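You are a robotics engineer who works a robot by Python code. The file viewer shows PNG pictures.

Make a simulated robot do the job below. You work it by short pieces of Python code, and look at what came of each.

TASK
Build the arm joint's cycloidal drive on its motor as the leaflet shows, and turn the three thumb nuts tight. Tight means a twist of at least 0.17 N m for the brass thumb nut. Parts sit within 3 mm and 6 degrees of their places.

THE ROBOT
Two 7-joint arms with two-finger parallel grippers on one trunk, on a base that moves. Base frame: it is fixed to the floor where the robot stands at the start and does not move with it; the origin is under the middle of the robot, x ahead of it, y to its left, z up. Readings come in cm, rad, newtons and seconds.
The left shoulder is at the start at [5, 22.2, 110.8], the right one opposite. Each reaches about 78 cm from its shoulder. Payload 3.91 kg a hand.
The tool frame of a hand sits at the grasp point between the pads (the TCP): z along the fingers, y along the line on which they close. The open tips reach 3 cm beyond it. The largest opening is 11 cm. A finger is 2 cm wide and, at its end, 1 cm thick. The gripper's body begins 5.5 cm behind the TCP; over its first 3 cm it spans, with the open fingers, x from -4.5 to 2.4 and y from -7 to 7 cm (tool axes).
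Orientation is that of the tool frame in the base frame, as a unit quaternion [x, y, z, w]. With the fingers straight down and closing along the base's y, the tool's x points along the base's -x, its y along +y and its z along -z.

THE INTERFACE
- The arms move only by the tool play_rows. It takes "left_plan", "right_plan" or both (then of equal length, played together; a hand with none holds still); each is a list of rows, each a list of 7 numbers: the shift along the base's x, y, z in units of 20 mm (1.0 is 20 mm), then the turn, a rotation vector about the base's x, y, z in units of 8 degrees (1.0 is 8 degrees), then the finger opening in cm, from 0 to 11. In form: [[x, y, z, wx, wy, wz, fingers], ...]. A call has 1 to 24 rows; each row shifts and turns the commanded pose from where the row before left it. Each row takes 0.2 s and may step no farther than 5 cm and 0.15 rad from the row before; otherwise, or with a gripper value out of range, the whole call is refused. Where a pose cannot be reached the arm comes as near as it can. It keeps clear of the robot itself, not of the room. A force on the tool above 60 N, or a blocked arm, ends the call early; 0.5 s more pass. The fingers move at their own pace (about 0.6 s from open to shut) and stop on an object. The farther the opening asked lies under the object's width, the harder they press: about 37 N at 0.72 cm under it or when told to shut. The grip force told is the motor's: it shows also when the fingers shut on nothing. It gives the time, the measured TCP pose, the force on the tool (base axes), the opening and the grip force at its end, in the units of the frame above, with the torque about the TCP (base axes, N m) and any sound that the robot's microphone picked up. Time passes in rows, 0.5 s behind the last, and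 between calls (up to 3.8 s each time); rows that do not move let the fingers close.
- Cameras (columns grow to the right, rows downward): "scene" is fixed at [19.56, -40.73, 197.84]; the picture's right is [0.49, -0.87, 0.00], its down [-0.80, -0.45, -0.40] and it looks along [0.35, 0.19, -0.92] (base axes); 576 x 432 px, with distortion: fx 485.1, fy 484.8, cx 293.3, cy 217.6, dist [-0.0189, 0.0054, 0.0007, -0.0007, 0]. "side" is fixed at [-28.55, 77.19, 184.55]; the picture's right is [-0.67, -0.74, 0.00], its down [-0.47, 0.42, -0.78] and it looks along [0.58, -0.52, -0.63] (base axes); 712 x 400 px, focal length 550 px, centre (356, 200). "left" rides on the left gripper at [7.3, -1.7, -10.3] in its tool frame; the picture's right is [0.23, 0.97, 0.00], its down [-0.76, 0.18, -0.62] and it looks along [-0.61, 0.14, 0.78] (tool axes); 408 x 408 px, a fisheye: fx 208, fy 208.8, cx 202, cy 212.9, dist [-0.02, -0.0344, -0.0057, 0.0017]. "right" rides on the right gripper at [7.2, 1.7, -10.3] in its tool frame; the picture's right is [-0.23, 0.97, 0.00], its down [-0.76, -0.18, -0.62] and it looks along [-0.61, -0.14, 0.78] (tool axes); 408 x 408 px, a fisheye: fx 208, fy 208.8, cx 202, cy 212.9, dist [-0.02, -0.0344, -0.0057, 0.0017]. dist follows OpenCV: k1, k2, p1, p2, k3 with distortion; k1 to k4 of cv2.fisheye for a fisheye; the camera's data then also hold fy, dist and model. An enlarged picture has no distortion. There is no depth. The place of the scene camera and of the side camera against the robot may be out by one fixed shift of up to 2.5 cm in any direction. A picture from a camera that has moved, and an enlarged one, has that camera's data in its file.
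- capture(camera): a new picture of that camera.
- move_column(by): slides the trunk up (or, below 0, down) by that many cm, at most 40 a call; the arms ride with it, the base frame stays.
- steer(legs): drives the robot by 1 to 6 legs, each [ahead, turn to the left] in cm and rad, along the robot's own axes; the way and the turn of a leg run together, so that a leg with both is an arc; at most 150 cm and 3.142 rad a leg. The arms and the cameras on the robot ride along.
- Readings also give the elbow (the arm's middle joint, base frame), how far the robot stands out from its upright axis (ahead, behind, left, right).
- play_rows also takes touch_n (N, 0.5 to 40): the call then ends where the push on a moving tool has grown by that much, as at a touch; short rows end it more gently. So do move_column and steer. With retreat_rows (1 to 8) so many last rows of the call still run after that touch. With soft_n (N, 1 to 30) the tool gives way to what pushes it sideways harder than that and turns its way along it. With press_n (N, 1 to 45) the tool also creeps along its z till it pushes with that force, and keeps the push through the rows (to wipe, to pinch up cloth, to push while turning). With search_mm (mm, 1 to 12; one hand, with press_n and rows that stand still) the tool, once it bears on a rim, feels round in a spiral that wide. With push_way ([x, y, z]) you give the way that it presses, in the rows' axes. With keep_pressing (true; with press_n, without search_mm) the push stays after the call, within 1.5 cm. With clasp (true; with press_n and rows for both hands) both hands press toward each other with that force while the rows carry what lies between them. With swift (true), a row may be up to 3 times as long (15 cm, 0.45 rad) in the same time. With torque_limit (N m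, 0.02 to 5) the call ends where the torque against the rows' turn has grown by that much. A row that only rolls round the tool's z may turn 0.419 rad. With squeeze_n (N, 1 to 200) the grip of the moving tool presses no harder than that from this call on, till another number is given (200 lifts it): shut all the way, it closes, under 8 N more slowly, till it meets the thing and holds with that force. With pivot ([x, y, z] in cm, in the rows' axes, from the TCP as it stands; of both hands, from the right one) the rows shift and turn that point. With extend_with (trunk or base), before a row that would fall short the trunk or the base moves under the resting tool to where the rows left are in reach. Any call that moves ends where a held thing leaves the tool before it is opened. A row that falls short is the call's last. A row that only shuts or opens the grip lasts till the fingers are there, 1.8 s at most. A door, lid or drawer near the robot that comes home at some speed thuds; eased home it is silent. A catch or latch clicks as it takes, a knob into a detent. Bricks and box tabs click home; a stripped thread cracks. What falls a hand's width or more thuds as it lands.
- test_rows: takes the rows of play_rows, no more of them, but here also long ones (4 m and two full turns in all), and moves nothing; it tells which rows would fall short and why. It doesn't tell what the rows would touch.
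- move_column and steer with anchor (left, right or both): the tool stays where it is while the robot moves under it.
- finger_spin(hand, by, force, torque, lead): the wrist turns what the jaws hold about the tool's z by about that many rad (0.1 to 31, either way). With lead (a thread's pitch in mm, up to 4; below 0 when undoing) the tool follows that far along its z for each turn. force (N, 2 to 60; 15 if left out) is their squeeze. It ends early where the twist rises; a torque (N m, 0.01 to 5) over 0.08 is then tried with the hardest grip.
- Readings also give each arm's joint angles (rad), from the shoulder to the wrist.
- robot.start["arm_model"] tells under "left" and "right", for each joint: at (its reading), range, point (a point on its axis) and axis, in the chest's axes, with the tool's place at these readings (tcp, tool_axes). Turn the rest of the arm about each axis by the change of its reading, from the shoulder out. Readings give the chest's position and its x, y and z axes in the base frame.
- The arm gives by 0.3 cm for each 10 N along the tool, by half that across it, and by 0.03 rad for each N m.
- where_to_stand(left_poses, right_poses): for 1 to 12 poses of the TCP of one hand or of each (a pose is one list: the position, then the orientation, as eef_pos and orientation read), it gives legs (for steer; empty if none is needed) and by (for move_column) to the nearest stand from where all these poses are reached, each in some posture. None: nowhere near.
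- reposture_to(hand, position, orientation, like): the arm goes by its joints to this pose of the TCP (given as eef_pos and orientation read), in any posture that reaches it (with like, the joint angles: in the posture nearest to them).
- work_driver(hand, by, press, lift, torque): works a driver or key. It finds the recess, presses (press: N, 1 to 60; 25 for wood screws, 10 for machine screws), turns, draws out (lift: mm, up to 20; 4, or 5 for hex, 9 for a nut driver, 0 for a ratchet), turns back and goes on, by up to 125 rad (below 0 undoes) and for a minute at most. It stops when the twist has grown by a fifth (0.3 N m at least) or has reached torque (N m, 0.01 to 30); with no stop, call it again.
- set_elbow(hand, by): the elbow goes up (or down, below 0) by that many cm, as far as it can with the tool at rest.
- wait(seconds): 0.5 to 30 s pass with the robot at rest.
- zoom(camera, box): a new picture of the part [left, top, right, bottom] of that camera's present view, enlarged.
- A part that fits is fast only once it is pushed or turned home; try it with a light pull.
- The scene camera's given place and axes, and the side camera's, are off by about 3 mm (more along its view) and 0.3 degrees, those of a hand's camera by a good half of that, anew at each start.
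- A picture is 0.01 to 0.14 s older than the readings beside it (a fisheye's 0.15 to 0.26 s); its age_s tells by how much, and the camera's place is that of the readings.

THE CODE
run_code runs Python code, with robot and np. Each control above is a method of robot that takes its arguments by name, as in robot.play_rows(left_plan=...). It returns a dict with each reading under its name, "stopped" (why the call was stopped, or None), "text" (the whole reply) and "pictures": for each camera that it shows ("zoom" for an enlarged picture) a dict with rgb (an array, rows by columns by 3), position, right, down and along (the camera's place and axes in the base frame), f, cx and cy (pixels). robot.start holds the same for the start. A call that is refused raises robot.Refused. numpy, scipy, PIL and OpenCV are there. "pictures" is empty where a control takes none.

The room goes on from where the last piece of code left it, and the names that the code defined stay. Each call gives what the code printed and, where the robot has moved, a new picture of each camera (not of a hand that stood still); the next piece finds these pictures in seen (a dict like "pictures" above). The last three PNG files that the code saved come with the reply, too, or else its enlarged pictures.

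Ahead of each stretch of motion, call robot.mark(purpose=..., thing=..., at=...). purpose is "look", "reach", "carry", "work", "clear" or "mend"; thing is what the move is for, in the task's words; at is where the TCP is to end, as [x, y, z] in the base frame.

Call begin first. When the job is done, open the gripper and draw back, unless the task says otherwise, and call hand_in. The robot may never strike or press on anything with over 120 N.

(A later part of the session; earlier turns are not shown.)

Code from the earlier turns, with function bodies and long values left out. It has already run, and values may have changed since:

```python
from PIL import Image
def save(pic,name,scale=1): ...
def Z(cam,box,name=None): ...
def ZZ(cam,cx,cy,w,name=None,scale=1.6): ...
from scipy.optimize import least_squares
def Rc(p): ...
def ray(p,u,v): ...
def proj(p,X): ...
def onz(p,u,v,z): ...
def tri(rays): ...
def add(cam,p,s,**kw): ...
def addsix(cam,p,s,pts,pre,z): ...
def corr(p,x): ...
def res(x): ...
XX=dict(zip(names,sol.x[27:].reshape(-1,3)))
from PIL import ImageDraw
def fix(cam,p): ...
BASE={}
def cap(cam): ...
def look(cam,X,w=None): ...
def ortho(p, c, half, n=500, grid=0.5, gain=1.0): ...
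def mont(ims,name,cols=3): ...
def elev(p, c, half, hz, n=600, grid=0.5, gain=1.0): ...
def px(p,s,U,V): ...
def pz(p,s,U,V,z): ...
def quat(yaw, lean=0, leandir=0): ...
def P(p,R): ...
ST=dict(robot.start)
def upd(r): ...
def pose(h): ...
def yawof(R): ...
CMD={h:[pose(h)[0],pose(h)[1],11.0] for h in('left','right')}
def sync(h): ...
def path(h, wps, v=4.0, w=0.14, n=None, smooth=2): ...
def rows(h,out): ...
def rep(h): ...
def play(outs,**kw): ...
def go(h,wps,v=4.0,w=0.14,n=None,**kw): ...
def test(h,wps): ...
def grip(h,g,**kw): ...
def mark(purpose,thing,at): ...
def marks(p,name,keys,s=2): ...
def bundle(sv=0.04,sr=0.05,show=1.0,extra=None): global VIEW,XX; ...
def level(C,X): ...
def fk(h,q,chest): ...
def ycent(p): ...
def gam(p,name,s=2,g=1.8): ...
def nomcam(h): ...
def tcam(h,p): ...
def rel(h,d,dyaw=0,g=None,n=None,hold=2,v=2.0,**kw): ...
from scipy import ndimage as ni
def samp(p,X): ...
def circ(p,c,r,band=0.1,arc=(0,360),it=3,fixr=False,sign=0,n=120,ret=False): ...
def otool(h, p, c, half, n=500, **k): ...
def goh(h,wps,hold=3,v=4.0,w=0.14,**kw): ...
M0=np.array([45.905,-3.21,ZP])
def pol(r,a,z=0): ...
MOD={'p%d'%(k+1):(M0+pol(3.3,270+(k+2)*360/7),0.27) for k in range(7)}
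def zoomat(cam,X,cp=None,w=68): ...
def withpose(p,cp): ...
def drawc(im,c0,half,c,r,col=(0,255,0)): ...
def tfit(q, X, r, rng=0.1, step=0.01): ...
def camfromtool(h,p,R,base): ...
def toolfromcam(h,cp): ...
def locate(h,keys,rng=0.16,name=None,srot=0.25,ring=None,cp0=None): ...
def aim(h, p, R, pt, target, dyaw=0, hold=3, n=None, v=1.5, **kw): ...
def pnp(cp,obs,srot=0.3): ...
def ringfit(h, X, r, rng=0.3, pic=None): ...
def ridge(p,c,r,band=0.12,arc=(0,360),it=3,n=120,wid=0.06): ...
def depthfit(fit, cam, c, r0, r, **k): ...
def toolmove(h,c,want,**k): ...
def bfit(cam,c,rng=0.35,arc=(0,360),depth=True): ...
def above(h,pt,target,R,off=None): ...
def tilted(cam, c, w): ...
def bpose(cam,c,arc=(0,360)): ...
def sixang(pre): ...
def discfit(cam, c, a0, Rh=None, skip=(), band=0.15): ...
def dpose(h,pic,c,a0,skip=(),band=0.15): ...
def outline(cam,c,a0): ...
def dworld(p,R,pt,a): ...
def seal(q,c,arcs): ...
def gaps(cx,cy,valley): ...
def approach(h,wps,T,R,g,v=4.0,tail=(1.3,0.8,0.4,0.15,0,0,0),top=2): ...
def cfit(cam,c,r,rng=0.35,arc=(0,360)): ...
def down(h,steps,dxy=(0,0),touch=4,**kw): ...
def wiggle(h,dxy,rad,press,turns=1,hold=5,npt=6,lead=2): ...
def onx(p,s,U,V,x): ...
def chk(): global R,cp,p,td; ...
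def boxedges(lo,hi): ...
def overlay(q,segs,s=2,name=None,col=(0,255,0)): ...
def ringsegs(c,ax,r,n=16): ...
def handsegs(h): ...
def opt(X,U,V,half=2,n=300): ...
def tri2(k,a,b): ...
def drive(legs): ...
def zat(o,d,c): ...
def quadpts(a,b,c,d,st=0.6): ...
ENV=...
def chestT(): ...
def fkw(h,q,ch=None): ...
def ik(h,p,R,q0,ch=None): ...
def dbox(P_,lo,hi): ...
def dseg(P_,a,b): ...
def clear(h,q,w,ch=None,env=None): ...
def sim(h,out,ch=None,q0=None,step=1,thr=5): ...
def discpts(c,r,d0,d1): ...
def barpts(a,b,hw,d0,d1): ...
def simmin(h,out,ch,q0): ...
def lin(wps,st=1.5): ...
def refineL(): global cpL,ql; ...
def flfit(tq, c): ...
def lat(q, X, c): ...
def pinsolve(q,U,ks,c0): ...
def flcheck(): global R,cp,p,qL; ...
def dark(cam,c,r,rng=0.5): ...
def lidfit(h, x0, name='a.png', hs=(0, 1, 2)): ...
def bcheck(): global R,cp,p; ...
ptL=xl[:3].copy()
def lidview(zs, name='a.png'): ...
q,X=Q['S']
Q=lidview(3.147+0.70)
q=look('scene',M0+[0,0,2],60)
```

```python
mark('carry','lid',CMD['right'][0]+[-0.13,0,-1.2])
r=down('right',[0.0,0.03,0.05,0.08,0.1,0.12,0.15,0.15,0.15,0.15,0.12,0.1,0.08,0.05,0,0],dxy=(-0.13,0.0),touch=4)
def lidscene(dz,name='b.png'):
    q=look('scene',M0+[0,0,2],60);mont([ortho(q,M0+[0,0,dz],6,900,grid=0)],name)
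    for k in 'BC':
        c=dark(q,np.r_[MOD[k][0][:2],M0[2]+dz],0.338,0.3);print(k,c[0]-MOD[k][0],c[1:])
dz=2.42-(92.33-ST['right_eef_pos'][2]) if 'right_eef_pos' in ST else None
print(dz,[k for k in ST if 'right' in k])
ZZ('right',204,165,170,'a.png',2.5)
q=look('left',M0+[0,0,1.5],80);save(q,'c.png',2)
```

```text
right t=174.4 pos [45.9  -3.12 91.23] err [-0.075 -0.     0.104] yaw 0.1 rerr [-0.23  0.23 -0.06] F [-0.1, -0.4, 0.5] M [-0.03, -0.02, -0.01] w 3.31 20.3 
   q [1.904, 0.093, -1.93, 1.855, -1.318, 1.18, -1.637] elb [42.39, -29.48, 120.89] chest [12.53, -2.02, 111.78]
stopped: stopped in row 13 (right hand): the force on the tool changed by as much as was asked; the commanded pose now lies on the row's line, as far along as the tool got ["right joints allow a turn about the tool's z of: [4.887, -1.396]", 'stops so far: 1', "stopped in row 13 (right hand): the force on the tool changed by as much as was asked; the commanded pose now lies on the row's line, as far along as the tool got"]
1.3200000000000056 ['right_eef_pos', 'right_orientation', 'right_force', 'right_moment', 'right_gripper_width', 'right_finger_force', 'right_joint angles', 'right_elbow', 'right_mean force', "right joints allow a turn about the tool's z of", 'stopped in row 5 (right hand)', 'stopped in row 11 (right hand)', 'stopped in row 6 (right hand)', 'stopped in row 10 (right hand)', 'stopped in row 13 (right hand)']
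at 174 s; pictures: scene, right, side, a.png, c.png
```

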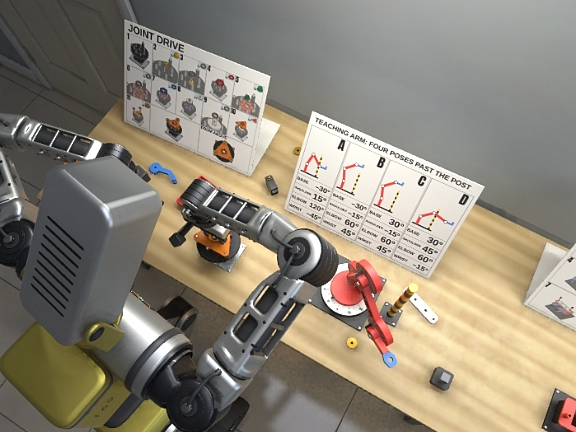

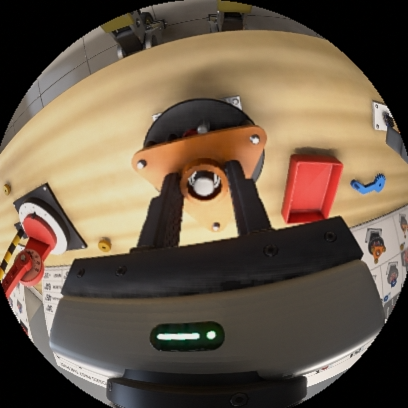

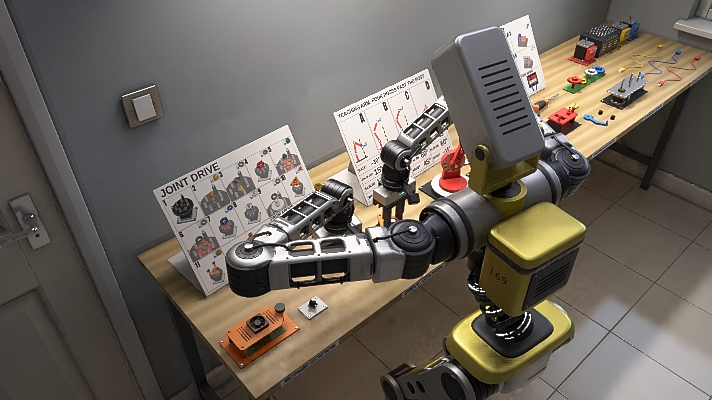

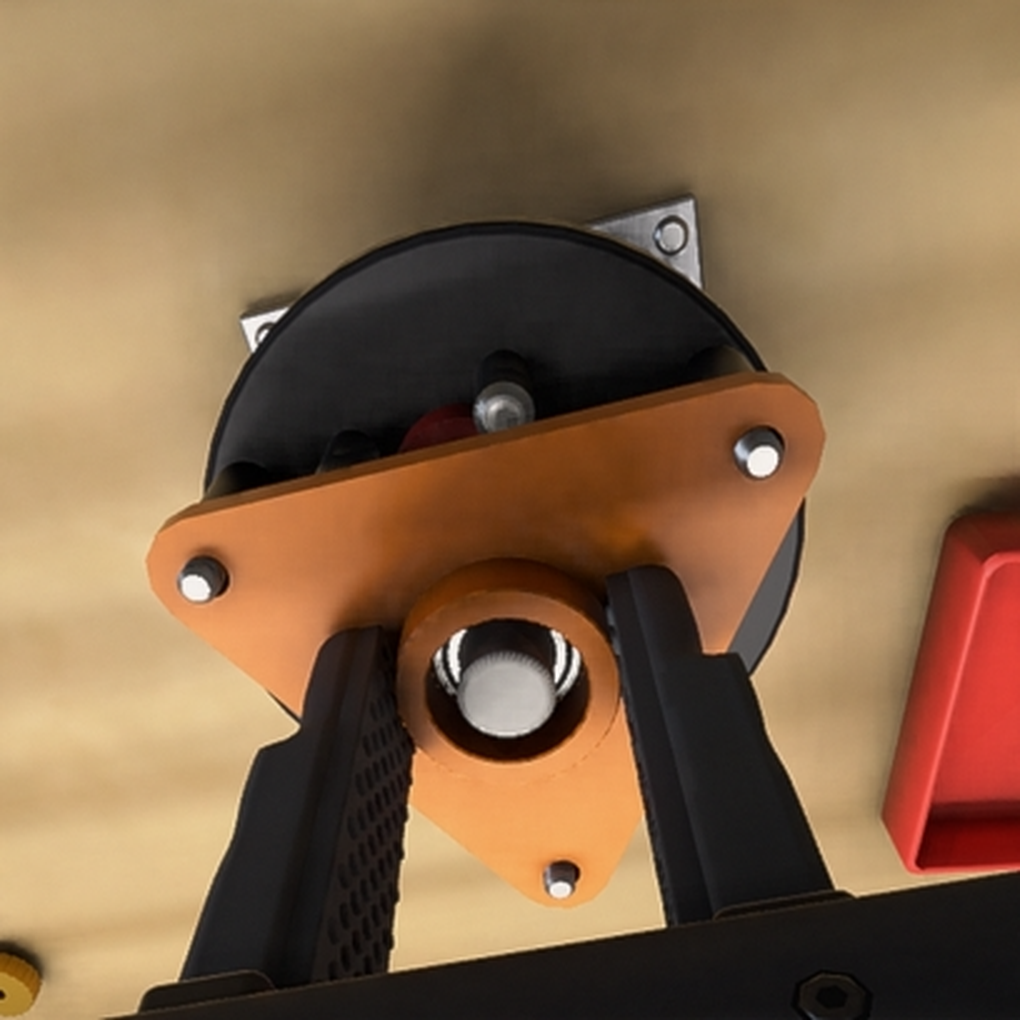

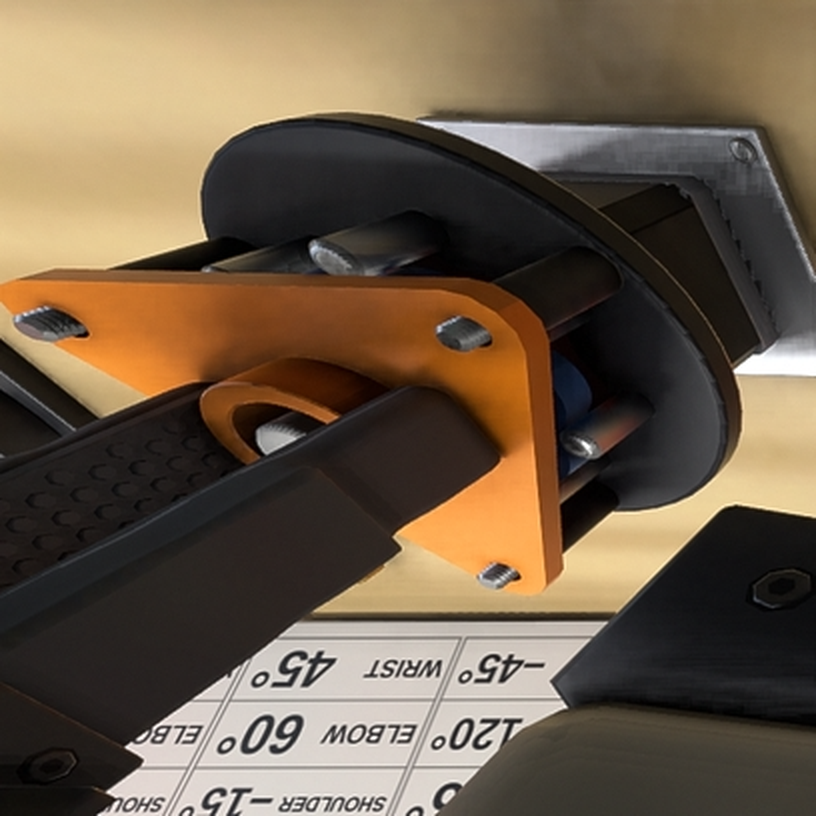

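```python
cp,p,R=locate('right',['A','B','C'],rng=0.2,name='b.png',srot=0.2)
print('lid top',p+R.apply(ptL)-M0)
print(ST['left_eef_pos'])
try:
    cpL=camfromtool('left',CMD['left'][0]+[0.1,0.05,0.05],CMD['left'][1],BASE['left'])
    cap('left');ql=zoomat('left',M0+[0,0,0.8],cpL,68);q=withpose(ql,cpL)
    mont([ortho(q,MOD[k][0],0.8,400,grid=0.2) for k in 'ABC']+[ortho(q,MOD[k][0],0.8,400,grid=0.2) for k in ['p2','p4','p1']],'a.png')
except Exception as e: print(e)
q=look('right',XX['N1'],68);gam(q,'c.png',2,1.2)
```

```text
locate rms 0.28 max 0.45 tool [45.836 -3.153 91.103] cmd-true [0.138 0.033 0.127] rot err [-0.103  0.036 -0.075]
lid top [0.03  0.051 1.197]
[44.17, 17.55, 91.13]
at 174 s; pictures: b.png, a.png, c.png
```

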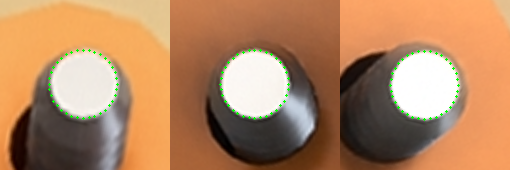

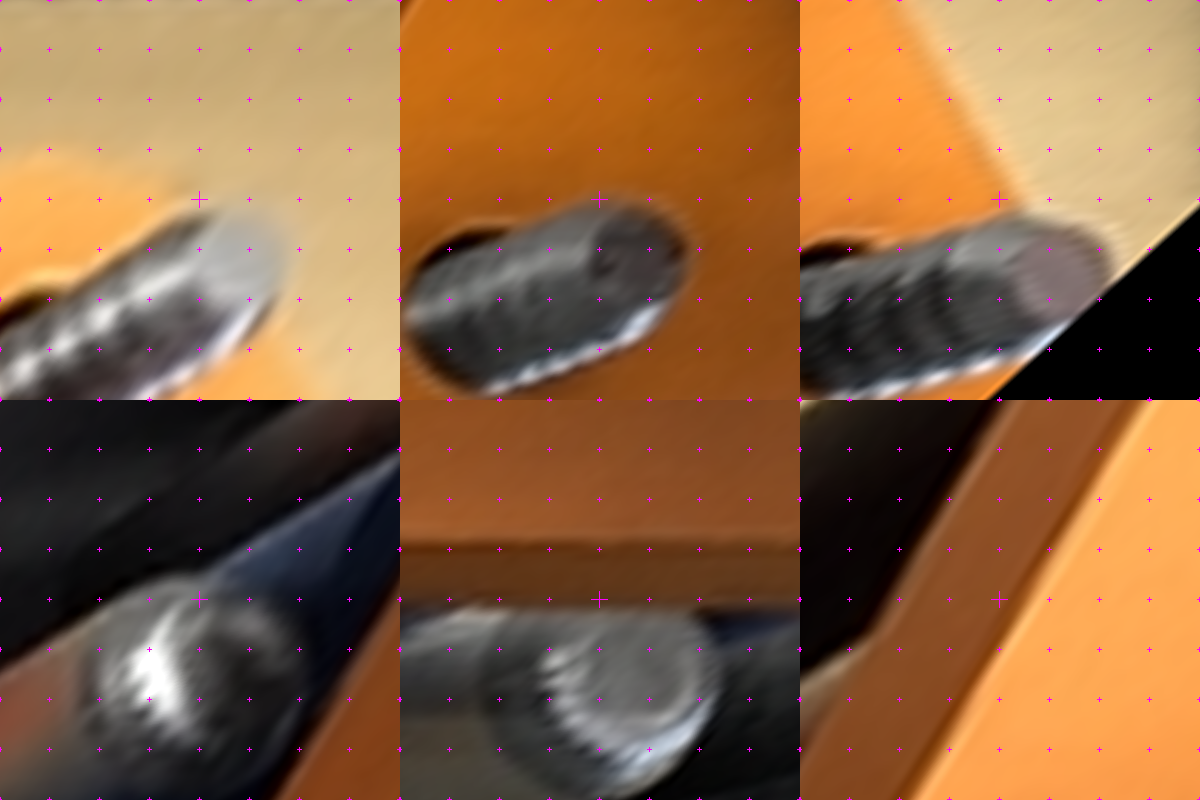

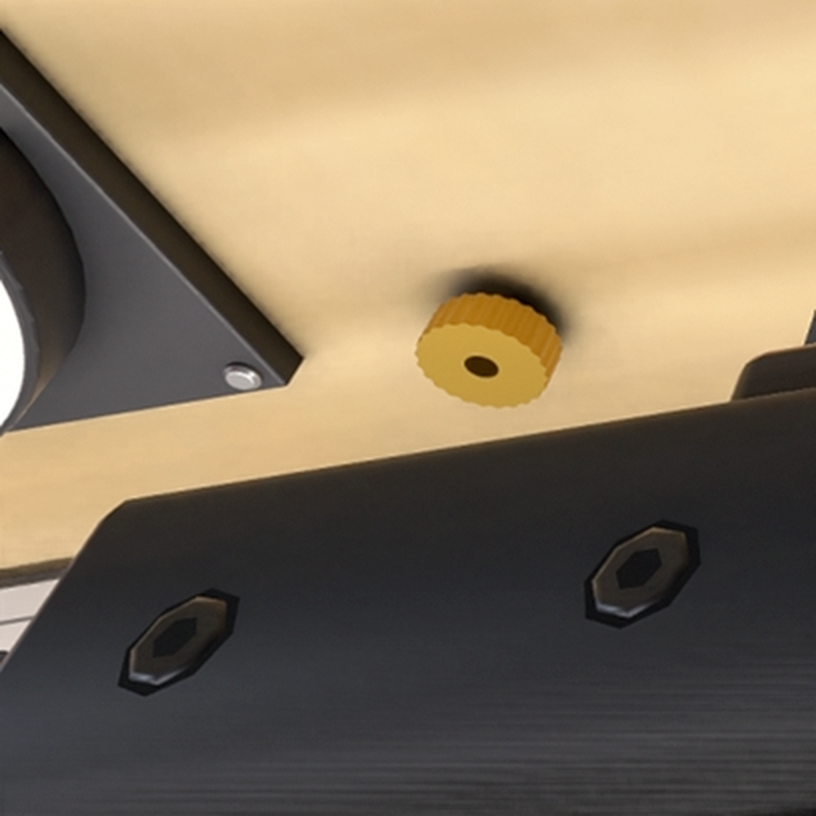

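```python
N1=XX['N1'].copy();pR=CMD['right'][0].copy();R0=CMD['right'][1];RN=quat(-30)
TR=N1+[0,0,2.2+2.4]+np.array([0.1,0.05,0.1])
oR=[[pR,R0,4.3],[pR+[0,0,0.6],R0,4.3]]
sv=CMD['right'];CMD['right']=oR[-1]
oR+=approach('right',[(pR+[0,0,2.8],R0,4.3),([51,-11,93.5],quat(-12),4.0),(TR+[-1,1.5,5],RN,3.6)],TR,RN,3.6,tail=(1.2,0.6,0.2,0,0,0));CMD['right']=sv
q=sim('right',oR,step=2,thr=6)
```

```text
0 [46.  -3.1 91.2] yaw 0 e 0.0 elb [ 42. -30. 121.] q7 -1.64 {'motor': (1.6, 'fing')}
2 [46.4 -3.8 93.2] yaw 0 e 0.0 elb [ 42. -31. 122.] q7 -1.67 {'motor': (2.7, 'fing')}
4 [49.5 -8.7 93.6] yaw -8 e 0.0 elb [ 41. -35. 122.] q7 -1.68 {'motor': (2.9, 'fing')}
6 [ 53.2 -14.4  92.2] yaw -17 e 0.0 elb [ 40. -38. 121.] q7 -1.72 {}
8 [ 56.8 -20.   90. ] yaw -26 e 0.0 elb [ 39. -40. 119.] q7 -1.78 {}
10 [ 59.2 -23.7  87.1] yaw -30 e 0.0 elb [ 39. -41. 117.] q7 -1.84 {'leaf2': (5.4, 'fing'), 'teach': (5.6, 'fore')}
12 [ 59.7 -24.4  85.2] yaw -30 e 0.0 elb [ 39. -41. 116.] q7 -1.87 {'leaf2': (4.0, 'fing'), 'teach': (4.1, 'fore')}
14 [ 59.7 -24.4  84.2] yaw -30 e 0.0 elb [ 39. -41. 115.] q7 -1.87 {'leaf2': (3.5, 'fing'), 'teach': (3.7, 'fore')}
16 [ 59.7 -24.4  84. ] yaw -30 e 0.0 elb [ 39. -41. 115.] q7 -1.87 {'leaf2': (3.4, 'fing'), 'teach': (3.6, 'fore')}
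17 [ 59.7 -24.4  84. ] yaw -30 e 0.0 elb [ 39. -41. 115.] q7 -1.87 {'leaf2': (3.4, 'fing'), 'teach': (3.6, 'fore')}
at 174 s; pictures: none, as the robot has not moved
```

```python
q2=sim('right',[[TR-[0,0,2.4],RN,3.6]],q0=q,thr=8)
p_,R_,J,ax=fkw('right',q2);E=ENV['teach'];d=dseg(E,J[3],J[5]);print(E[d.argmin()],J[3],J[5],E[:,2].max(),len(E))
print(robot.test_rows(right_plan=rows('right',oR+[[TR-[0,0,2.4],RN,3.6]]))['text'])
a=look('scene',[52,-38,92],160);b=look('side',[52,-38,92],160)
def dots(p,E,s=1.5):
    im=Image.fromarray(np.asarray(p['rgb']).astype(np.uint8)).resize((int(p['rgb'].shape[1]*s),int(p['rgb'].shape[0]*s)),Image.LANCZOS);dr=ImageDraw.Draw(im)
    for u,v in proj(p,E[::max(1,len(E)//600)]): dr.point([(u+.5)*s,(v+.5)*s],fill=(0,255,0))
    return im
mont([dots(a,E),dots(b,E)],'a.png',1)
```

```text
0 [ 59.7 -24.4  81.6] yaw -30 e 0.0 elb [ 40. -40. 114.] q7 -1.87 {'leaf2': (2.3, 'fing'), 'teach': (2.5, 'fore')}
[ 51.826 -37.325 103.494] [ 39.641 -40.398 113.841] [ 59.657 -24.372 100.561] 104.60380663438345 3743
every row is in reach
at 174 s; pictures: scene, side, a.png
```

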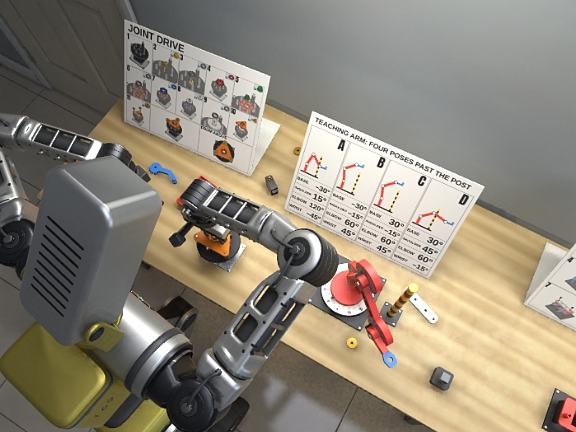

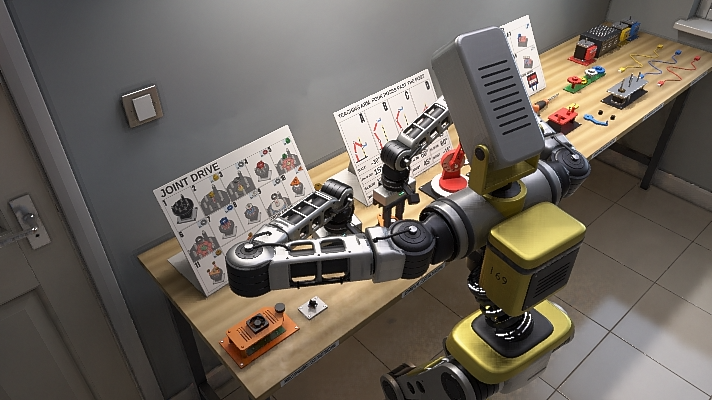

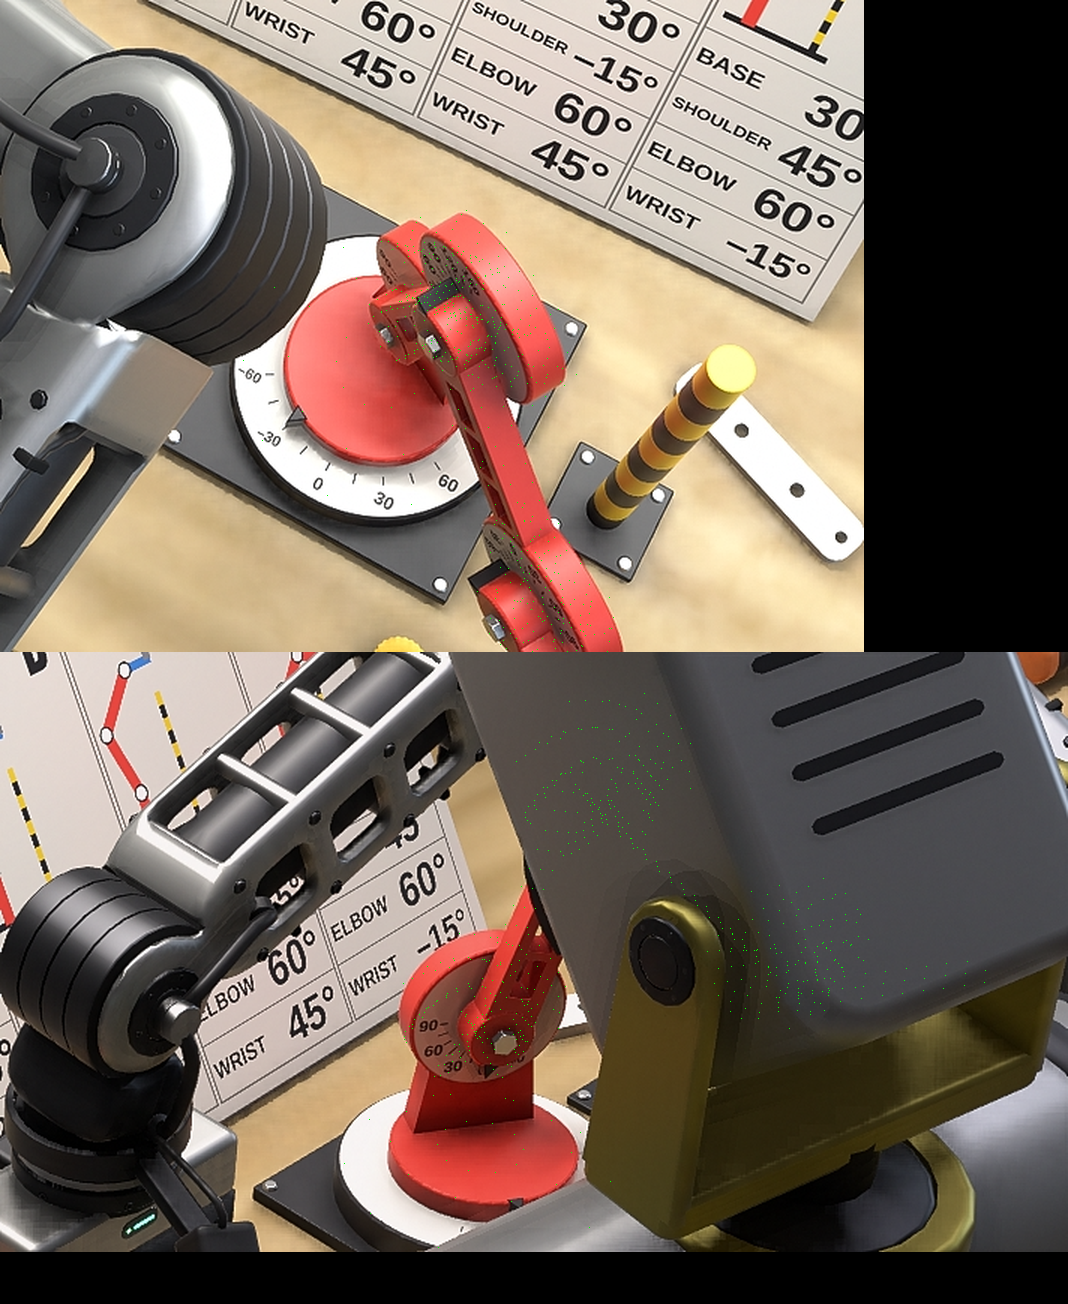

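```python
mark('clear','lid',pR)
play({'right':oR[:1]})
mark('reach','thumb nut 1',TR)
r=play({'right':oR[1:]})
q2=sim('right',[[TR,RN,3.6],[TR-[0,0,2.4],RN,3.6]],thr=8)
def nutfit(h,c,name='a.png',rng=0.5):
    cap(h);base=tcam(h,BASE[h]);u,v=proj(base,np.array(c,float))[0];q=tcam(h,ZZ(h,u,v,68))
    hc,hr,hi=dark(q,c,0.31,rng);oc,orr,oi=circ(q,hc,1.22,0.1,arc=(90,270));oc2,or2,oi2=circ(q,hc,1.22,0.1)
    print('hole',hc,hr,hi,'far rim',oc,orr,oi,'rim',oc2,or2,oi2)
    mont([drawc(drawc(ortho(q,hc,1.8,800,grid=0),hc,1.8,hc,hr),hc,1.8,oc2,or2),Image.fromarray(np.asarray(q['rgb']).astype(np.uint8)).resize((800,800),Image.LANCZOS)],name)
    return q,hc,hr,oc2,or2
qn,hc,hr,oc,orr=nutfit('right',[0,0,4.6])
print('tool z from reading',ST['right_eef_pos'][2]-79.27)
```

```text
right t=175.1 pos [45.71 -2.99 91.2 ] err [-0.265  0.13  -0.03 ] yaw 0.1 rerr [-0.23  0.23 -0.06] F [0.1, 0.2, -1.0] M [0.01, -0.01, -0.01] w 4.28 0.2 
   q [1.904, 0.089, -1.929, 1.852, -1.318, 1.182, -1.635] elb [42.49, -29.79, 120.65] chest [12.53, -2.01, 111.78]
stopped: None ["right joints allow a turn about the tool's z of: [4.887, -1.396]", 'stops so far: 1']
right t=178.6 pos [ 59.42 -24.4   84.  ] err [-0.233 -0.021  0.039] yaw -30.0 rerr [ 0.09  0.33 -0.02] F [-0.1, -0.8, 0.1] M [0.02, 0.03, 0.0] w 3.58 0.1 
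   q [1.737, 0.499, -2.101, 1.482, -1.365, 1.141, -1.861] elb [39.11, -41.16, 114.76] chest [12.53, -2.07, 111.25]
stopped: None ["right joints allow a turn about the tool's z of: [4.887, -1.047]", 'stops so far: 1']
0 [ 59.7 -24.4  84. ] yaw -30 e 0.0 elb [ 39. -41. 115.] q7 -1.86 {'leaf2': (3.4, 'fing'), 'teach': (3.3, 'fore')}
1 [ 59.7 -24.4  81.6] yaw -30 e 0.0 elb [ 40. -41. 113.] q7 -1.86 {'leaf2': (2.3, 'fing'), 'teach': (2.3, 'fore')}
hole [-0.159  0.127  4.6  ] 0.3207 1.0 far rim [-0.159  0.126  4.6  ] 1.2009 0.59 rim [-0.161  0.126  4.6  ] 1.2199 0.58
tool z from reading 4.730000000000004
at 179 s; pictures: scene, right, side, a.png
```

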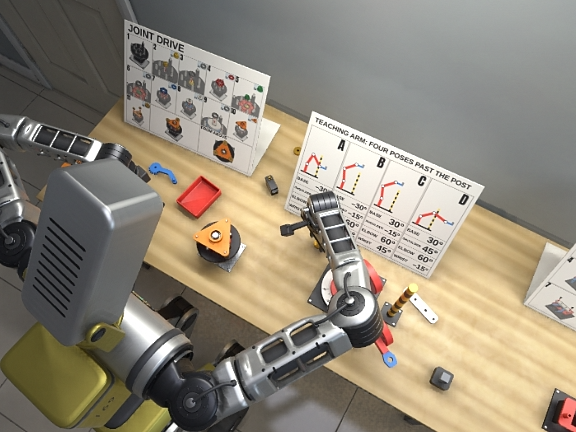

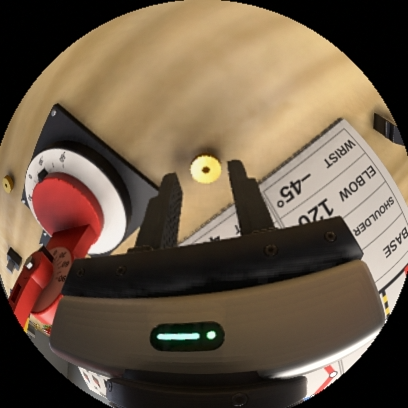

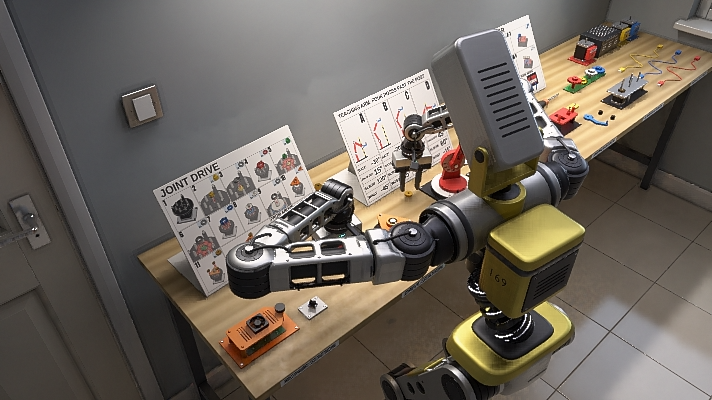

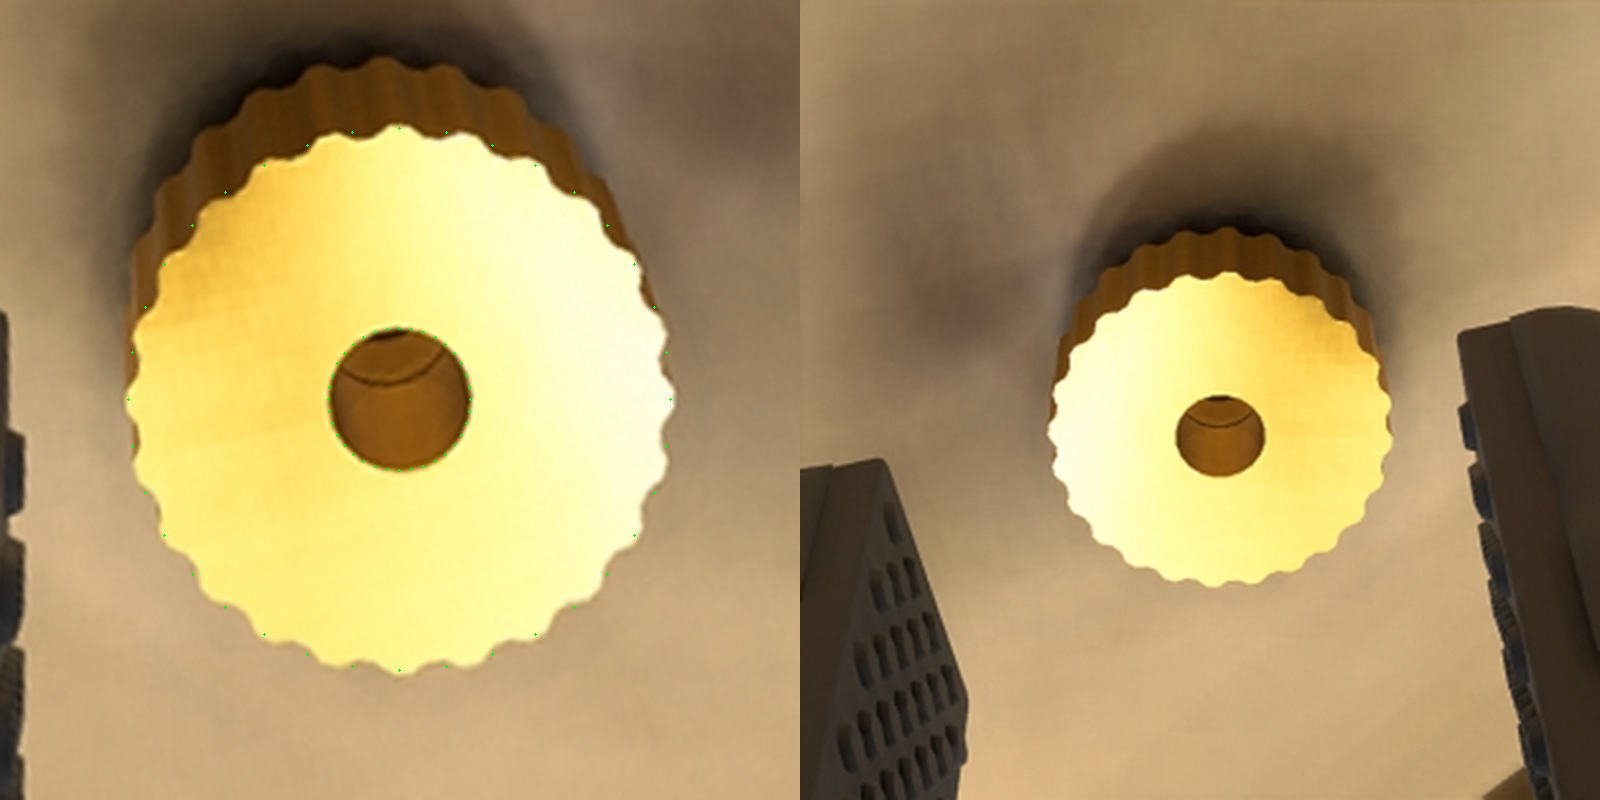

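```python
def rimfit(q,c,r=1.21):
    c=np.array(c,float);a=np.radians(np.arange(0,360,1.));e=np.c_[np.cos(a),np.sin(a),0*a]
    t=r+np.linspace(-.08,.08,81);I=samp(q,c+e[:,None,:]*t[None,:,None]);G=np.linalg.norm(ni.gaussian_filter1d(I,5,axis=1,order=1),axis=2);rr=t[G.argmax(1)]
    A=np.c_[np.ones(360),np.cos(a),np.sin(a),np.cos(24*a),np.sin(24*a)]
    s=least_squares(lambda x:A@x-rr,[r,0,0,0,0],loss='cauchy',f_scale=.01).x
    return c+[s[1],s[2],0],round(s[0],4),round(np.hypot(s[3],s[4]),4)
print(rimfit(qn,hc))
mark('reach','thumb nut 1',TR-[0,0,2.5])
r=toolmove('right',[-0.2,0.115,4.7],[0,0,2.22],g=3.3,n=4,hold=3)
qn,hc,hr,oc,orr=nutfit('right',[0,0,2.2]);print(rimfit(qn,hc));print('tool z from reading',ST['right_eef_pos'][2]-79.27)
q2=sim('right',[CMD['right']],thr=8)
```

```text
(array([-0.159,  0.126,  4.6  ]), np.float64(1.2091), np.float64(0.0276))
right t=180.1 pos [ 59.78 -24.4   81.53] err [-0.104 -0.021  0.049] yaw -30.0 rerr [ 0.09  0.33 -0.02] F [0.7, -0.7, 0.4] M [0.02, 0.0, -0.01] w 3.39 0.2 
   q [1.681, 0.476, -2.108, 1.438, -1.388, 1.105, -1.869] elb [39.35, -40.59, 113.01] chest [12.53, -2.08, 111.25]
stopped: None ["right joints allow a turn about the tool's z of: [4.887, -1.047]", 'stops so far: 1']
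hole [ 0.036 -0.09   2.2  ] 0.3227 1.0 far rim [ 0.047 -0.088  2.2  ] 1.225 0.76 rim [ 0.037 -0.093  2.2  ] 1.2257 0.68
(array([ 0.036, -0.091,  2.2  ]), np.float64(1.2143), np.float64(0.0277))
tool z from reading 2.260000000000005
0 [ 59.9 -24.4  81.5] yaw -30 e 0.0 elb [ 40. -41. 113.] q7 -1.87 {'leaf2': (2.1, 'fing'), 'teach': (2.3, 'fore')}
at 180 s; pictures: scene, right, side, a.png
```

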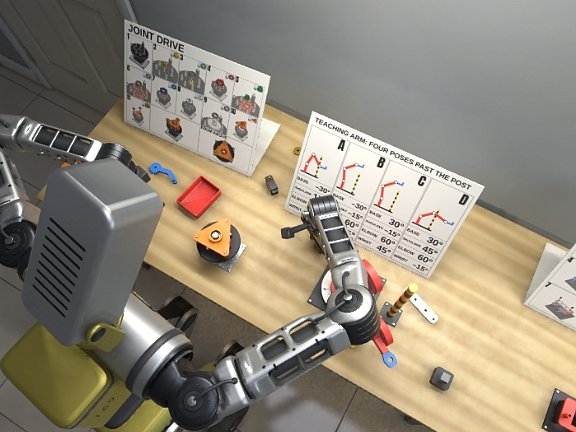

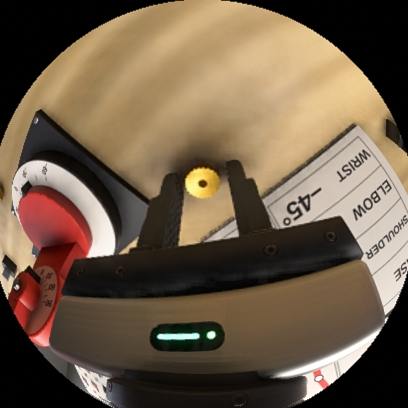

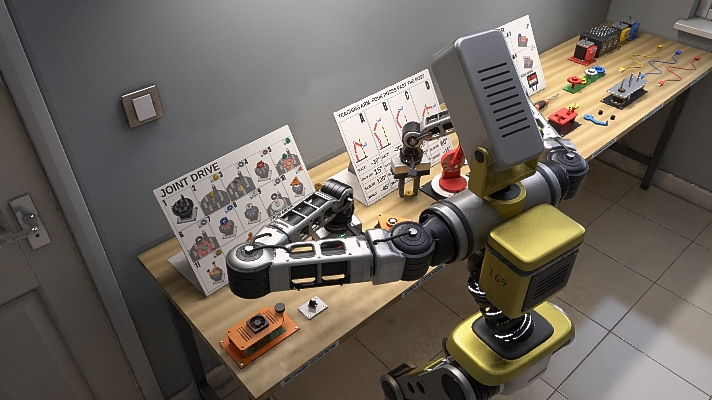

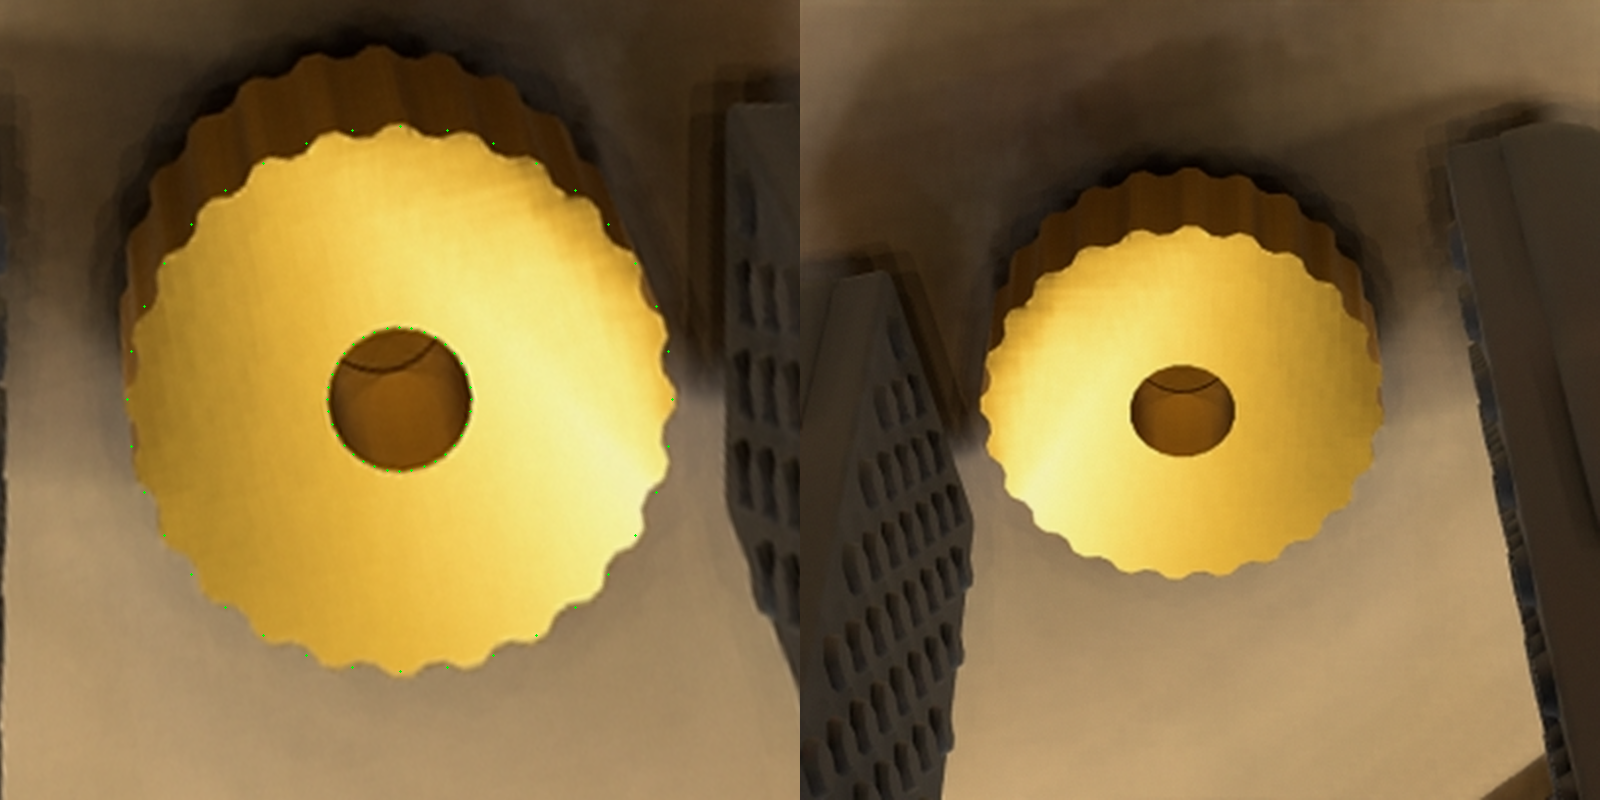

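```python
mark('reach','thumb nut 1',CMD['right'][0])
r=grip('right',0,squeeze_n=22)
qn,hc,hr,oc,orr=nutfit('right',[0,0,2.28],rng=0.2);print(rimfit(qn,hc))
def nutpt(h,z=2.28,name='a.png'):
    qn,hc,hr,oc,orr=nutfit(h,[0,0,z],name,rng=0.25);c,rm,am=rimfit(qn,hc);o=np.array(qn['position']);pt=o+(hc-o)*1.222/rm;print('nut in tool',pt,rm,am);return pt
ptN=nutpt('right')
```

```text
right t=181.1 pos [ 59.83 -24.38  81.52] err [-0.054 -0.001  0.039] yaw -30.0 rerr [ 0.09  0.33 -0.02] F [-0.3, 0.7, 0.5] M [-0.02, -0.05, 0.03] w 2.37 21.2 
   q [1.679, 0.475, -2.108, 1.435, -1.386, 1.107, -1.871] elb [39.64, -40.32, 112.96] chest [12.53, -2.07, 111.25]
stopped: None ["right joints allow a turn about the tool's z of: [4.887, -1.047]", 'stops so far: 1']
hole [-0.032 -0.001  2.28 ] 0.3255 1.0 far rim [-0.114  0.003  2.28 ] 1.159 0.65 rim [-0.044 -0.007  2.28 ] 1.2185 0.63
(array([-0.032, -0.002,  2.28 ]), np.float64(1.2242), np.float64(0.0274))
hole [-0.032 -0.001  2.28 ] 0.3253 1.0 far rim [-0.115  0.003  2.28 ] 1.1588 0.68 rim [-0.043 -0.008  2.28 ] 1.2181 0.61
nut in tool [-0.018  0.002  2.256] 1.2243 0.0274
at 181 s; pictures: scene, right, side, a.png
```

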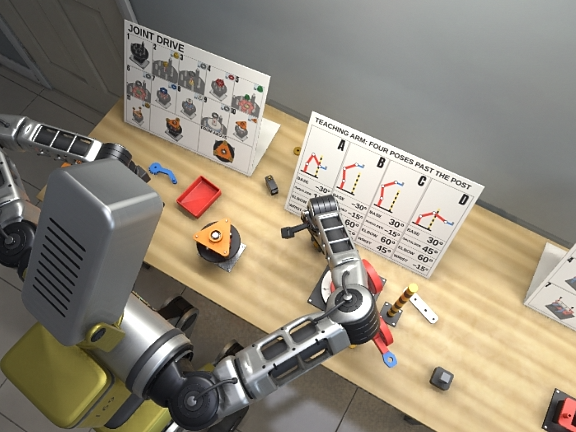

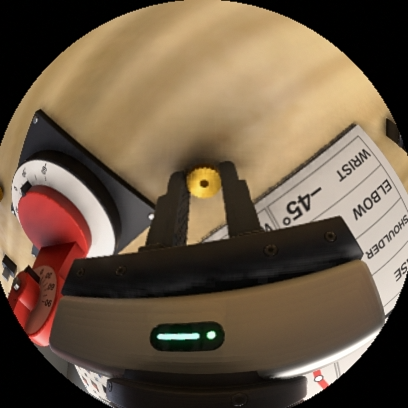

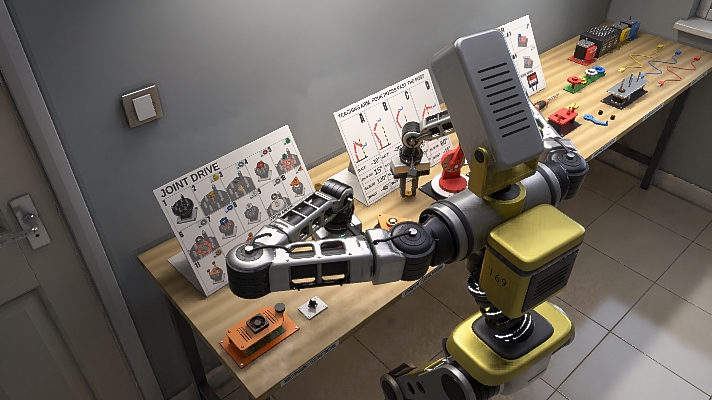

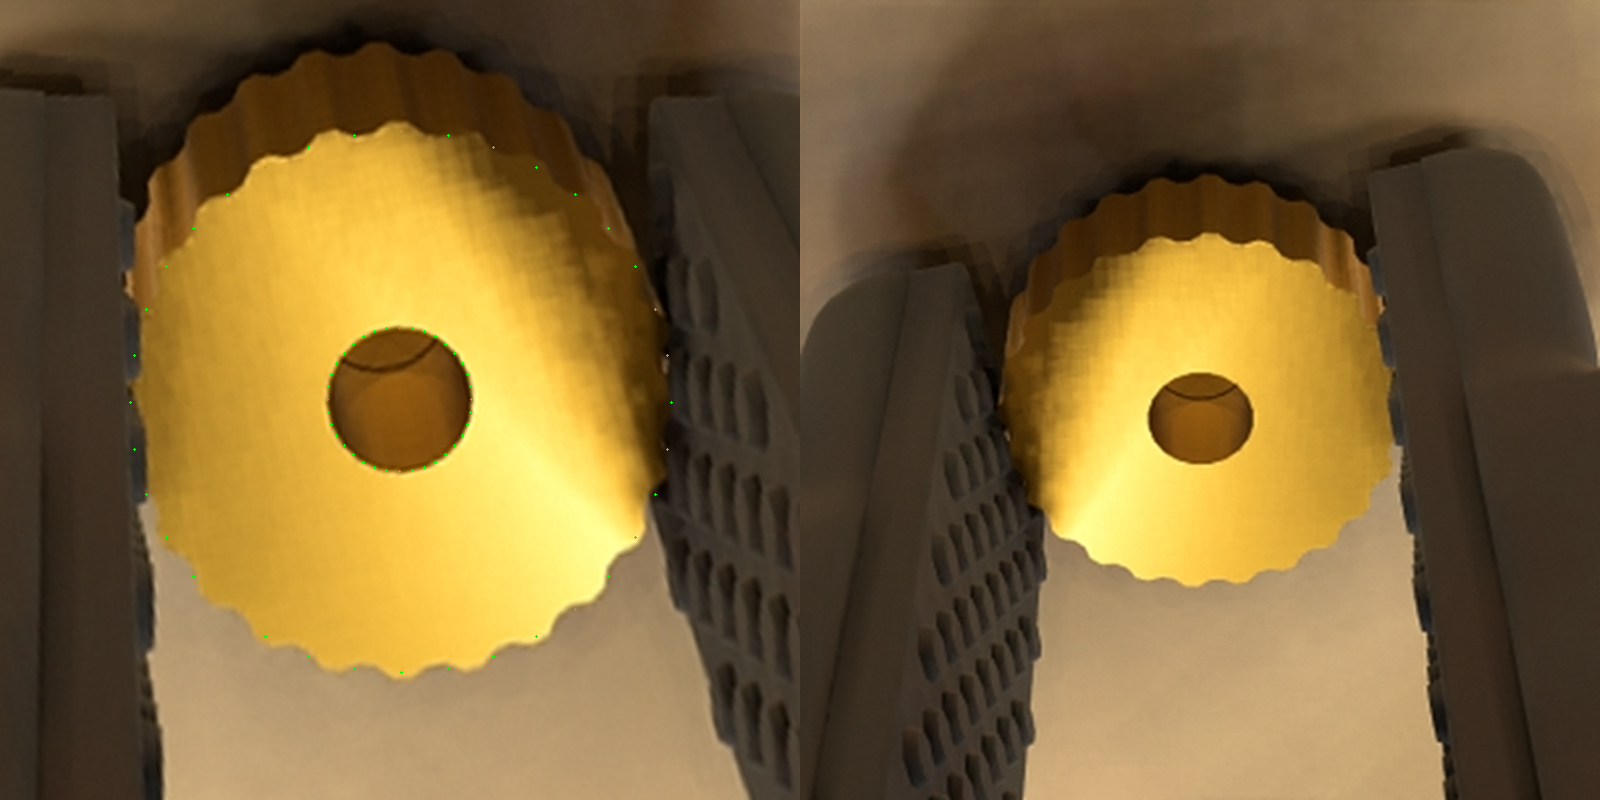

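```python
NH=1.32;RN=quat(-10);pR=CMD['right'][0].copy()
TR=above('right',ptN,MOD['A'][0]+[0,0,NH+0.45],RN,off=np.array([0.1,0.05,0.1]))
oR=[[pR+[0,0,0.4],CMD['right'][1],0]];sv=CMD['right'];CMD['right']=oR[-1]
oR+=approach('right',[(pR+[-0.3,0.5,4],None,0),([56,-15,92],quat(-20),0),([52.5,-7,94.2],RN,0)],TR,RN,0,top=1.6,tail=(1.0,0.5,0.2,0,0,0,0));CMD['right']=sv
q=sim('right',oR,step=3)
mark('carry','thumb nut 1',TR)
r=play({'right':oR})
ptN=nutpt('right',2.256,'c.png')
ZZ('right',204,140,200,'a.png',2.5)
cp,p,R=locate('right',['B','C'],rng=0.3,name='b.png',srot=0.15)
print('nut bottom',p+R.apply(ptN+[0,0,NH])-MOD['A'][0])
```

```text
0 [ 59.9 -24.4  81.9] yaw -30 e 0.0 elb [ 40. -41. 113.] q7 -1.87 {'leaf2': (2.5, 'fing'), 'teach': (2.4, 'fore')}
3 [ 58.1 -20.2  88.1] yaw -26 e 0.0 elb [ 39. -40. 117.] q7 -1.81 {}
6 [ 54.7 -12.1  92.7] yaw -16 e 0.0 elb [ 41. -36. 120.] q7 -1.75 {}
9 [51.3 -4.4 94.1] yaw -10 e 0.0 elb [ 42. -31. 121.] q7 -1.67 {'motor': (2.7, 'fing')}
12 [50.7 -3.2 93. ] yaw -10 e 0.0 elb [ 42. -30. 120.] q7 -1.63 {'motor': (1.6, 'fing')}
15 [50.7 -3.2 92.5] yaw -10 e 0.0 elb [ 42. -29. 120.] q7 -1.63 {'motor': (1.1, 'fing')}
17 [50.7 -3.2 92.5] yaw -10 e 0.0 elb [ 42. -29. 120.] q7 -1.63 {'motor': (1.1, 'fing')}
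right t=184.7 pos [50.56 -3.1  92.47] err [-0.127  0.059 -0.066] yaw -9.8 rerr [-0.09  0.24  0.24] F [0.0, 0.7, 0.1] M [0.02, -0.01, 0.01] w 2.37 20.9 
   q [1.913, 0.08, -1.916, 1.669, -1.239, 1.243, -1.641] elb [42.5, -29.19, 120.19] chest [12.49, -2.04, 110.89]
stopped: None ["right joints allow a turn about the tool's z of: [4.712, -1.396]", 'stops so far: 1']
hole [-0.018  0.001  2.256] 0.3239 1.0 far rim [-0.104  0.007  2.256] 1.1562 0.64 rim [-0.021  0.007  2.256] 1.2068 0.64
nut in tool [-0.016  0.002  2.253] 1.2223 0.0277
locate rms 0.05 max 0.06 tool [50.527 -3.12  92.441] cmd-true [ 0.159 -0.039  0.096] rot err [0.001 0.    0.059]
nut bottom [-0.061  0.089  0.458]
at 185 s; pictures: scene, right, side, c.png, a.png, b.png
```

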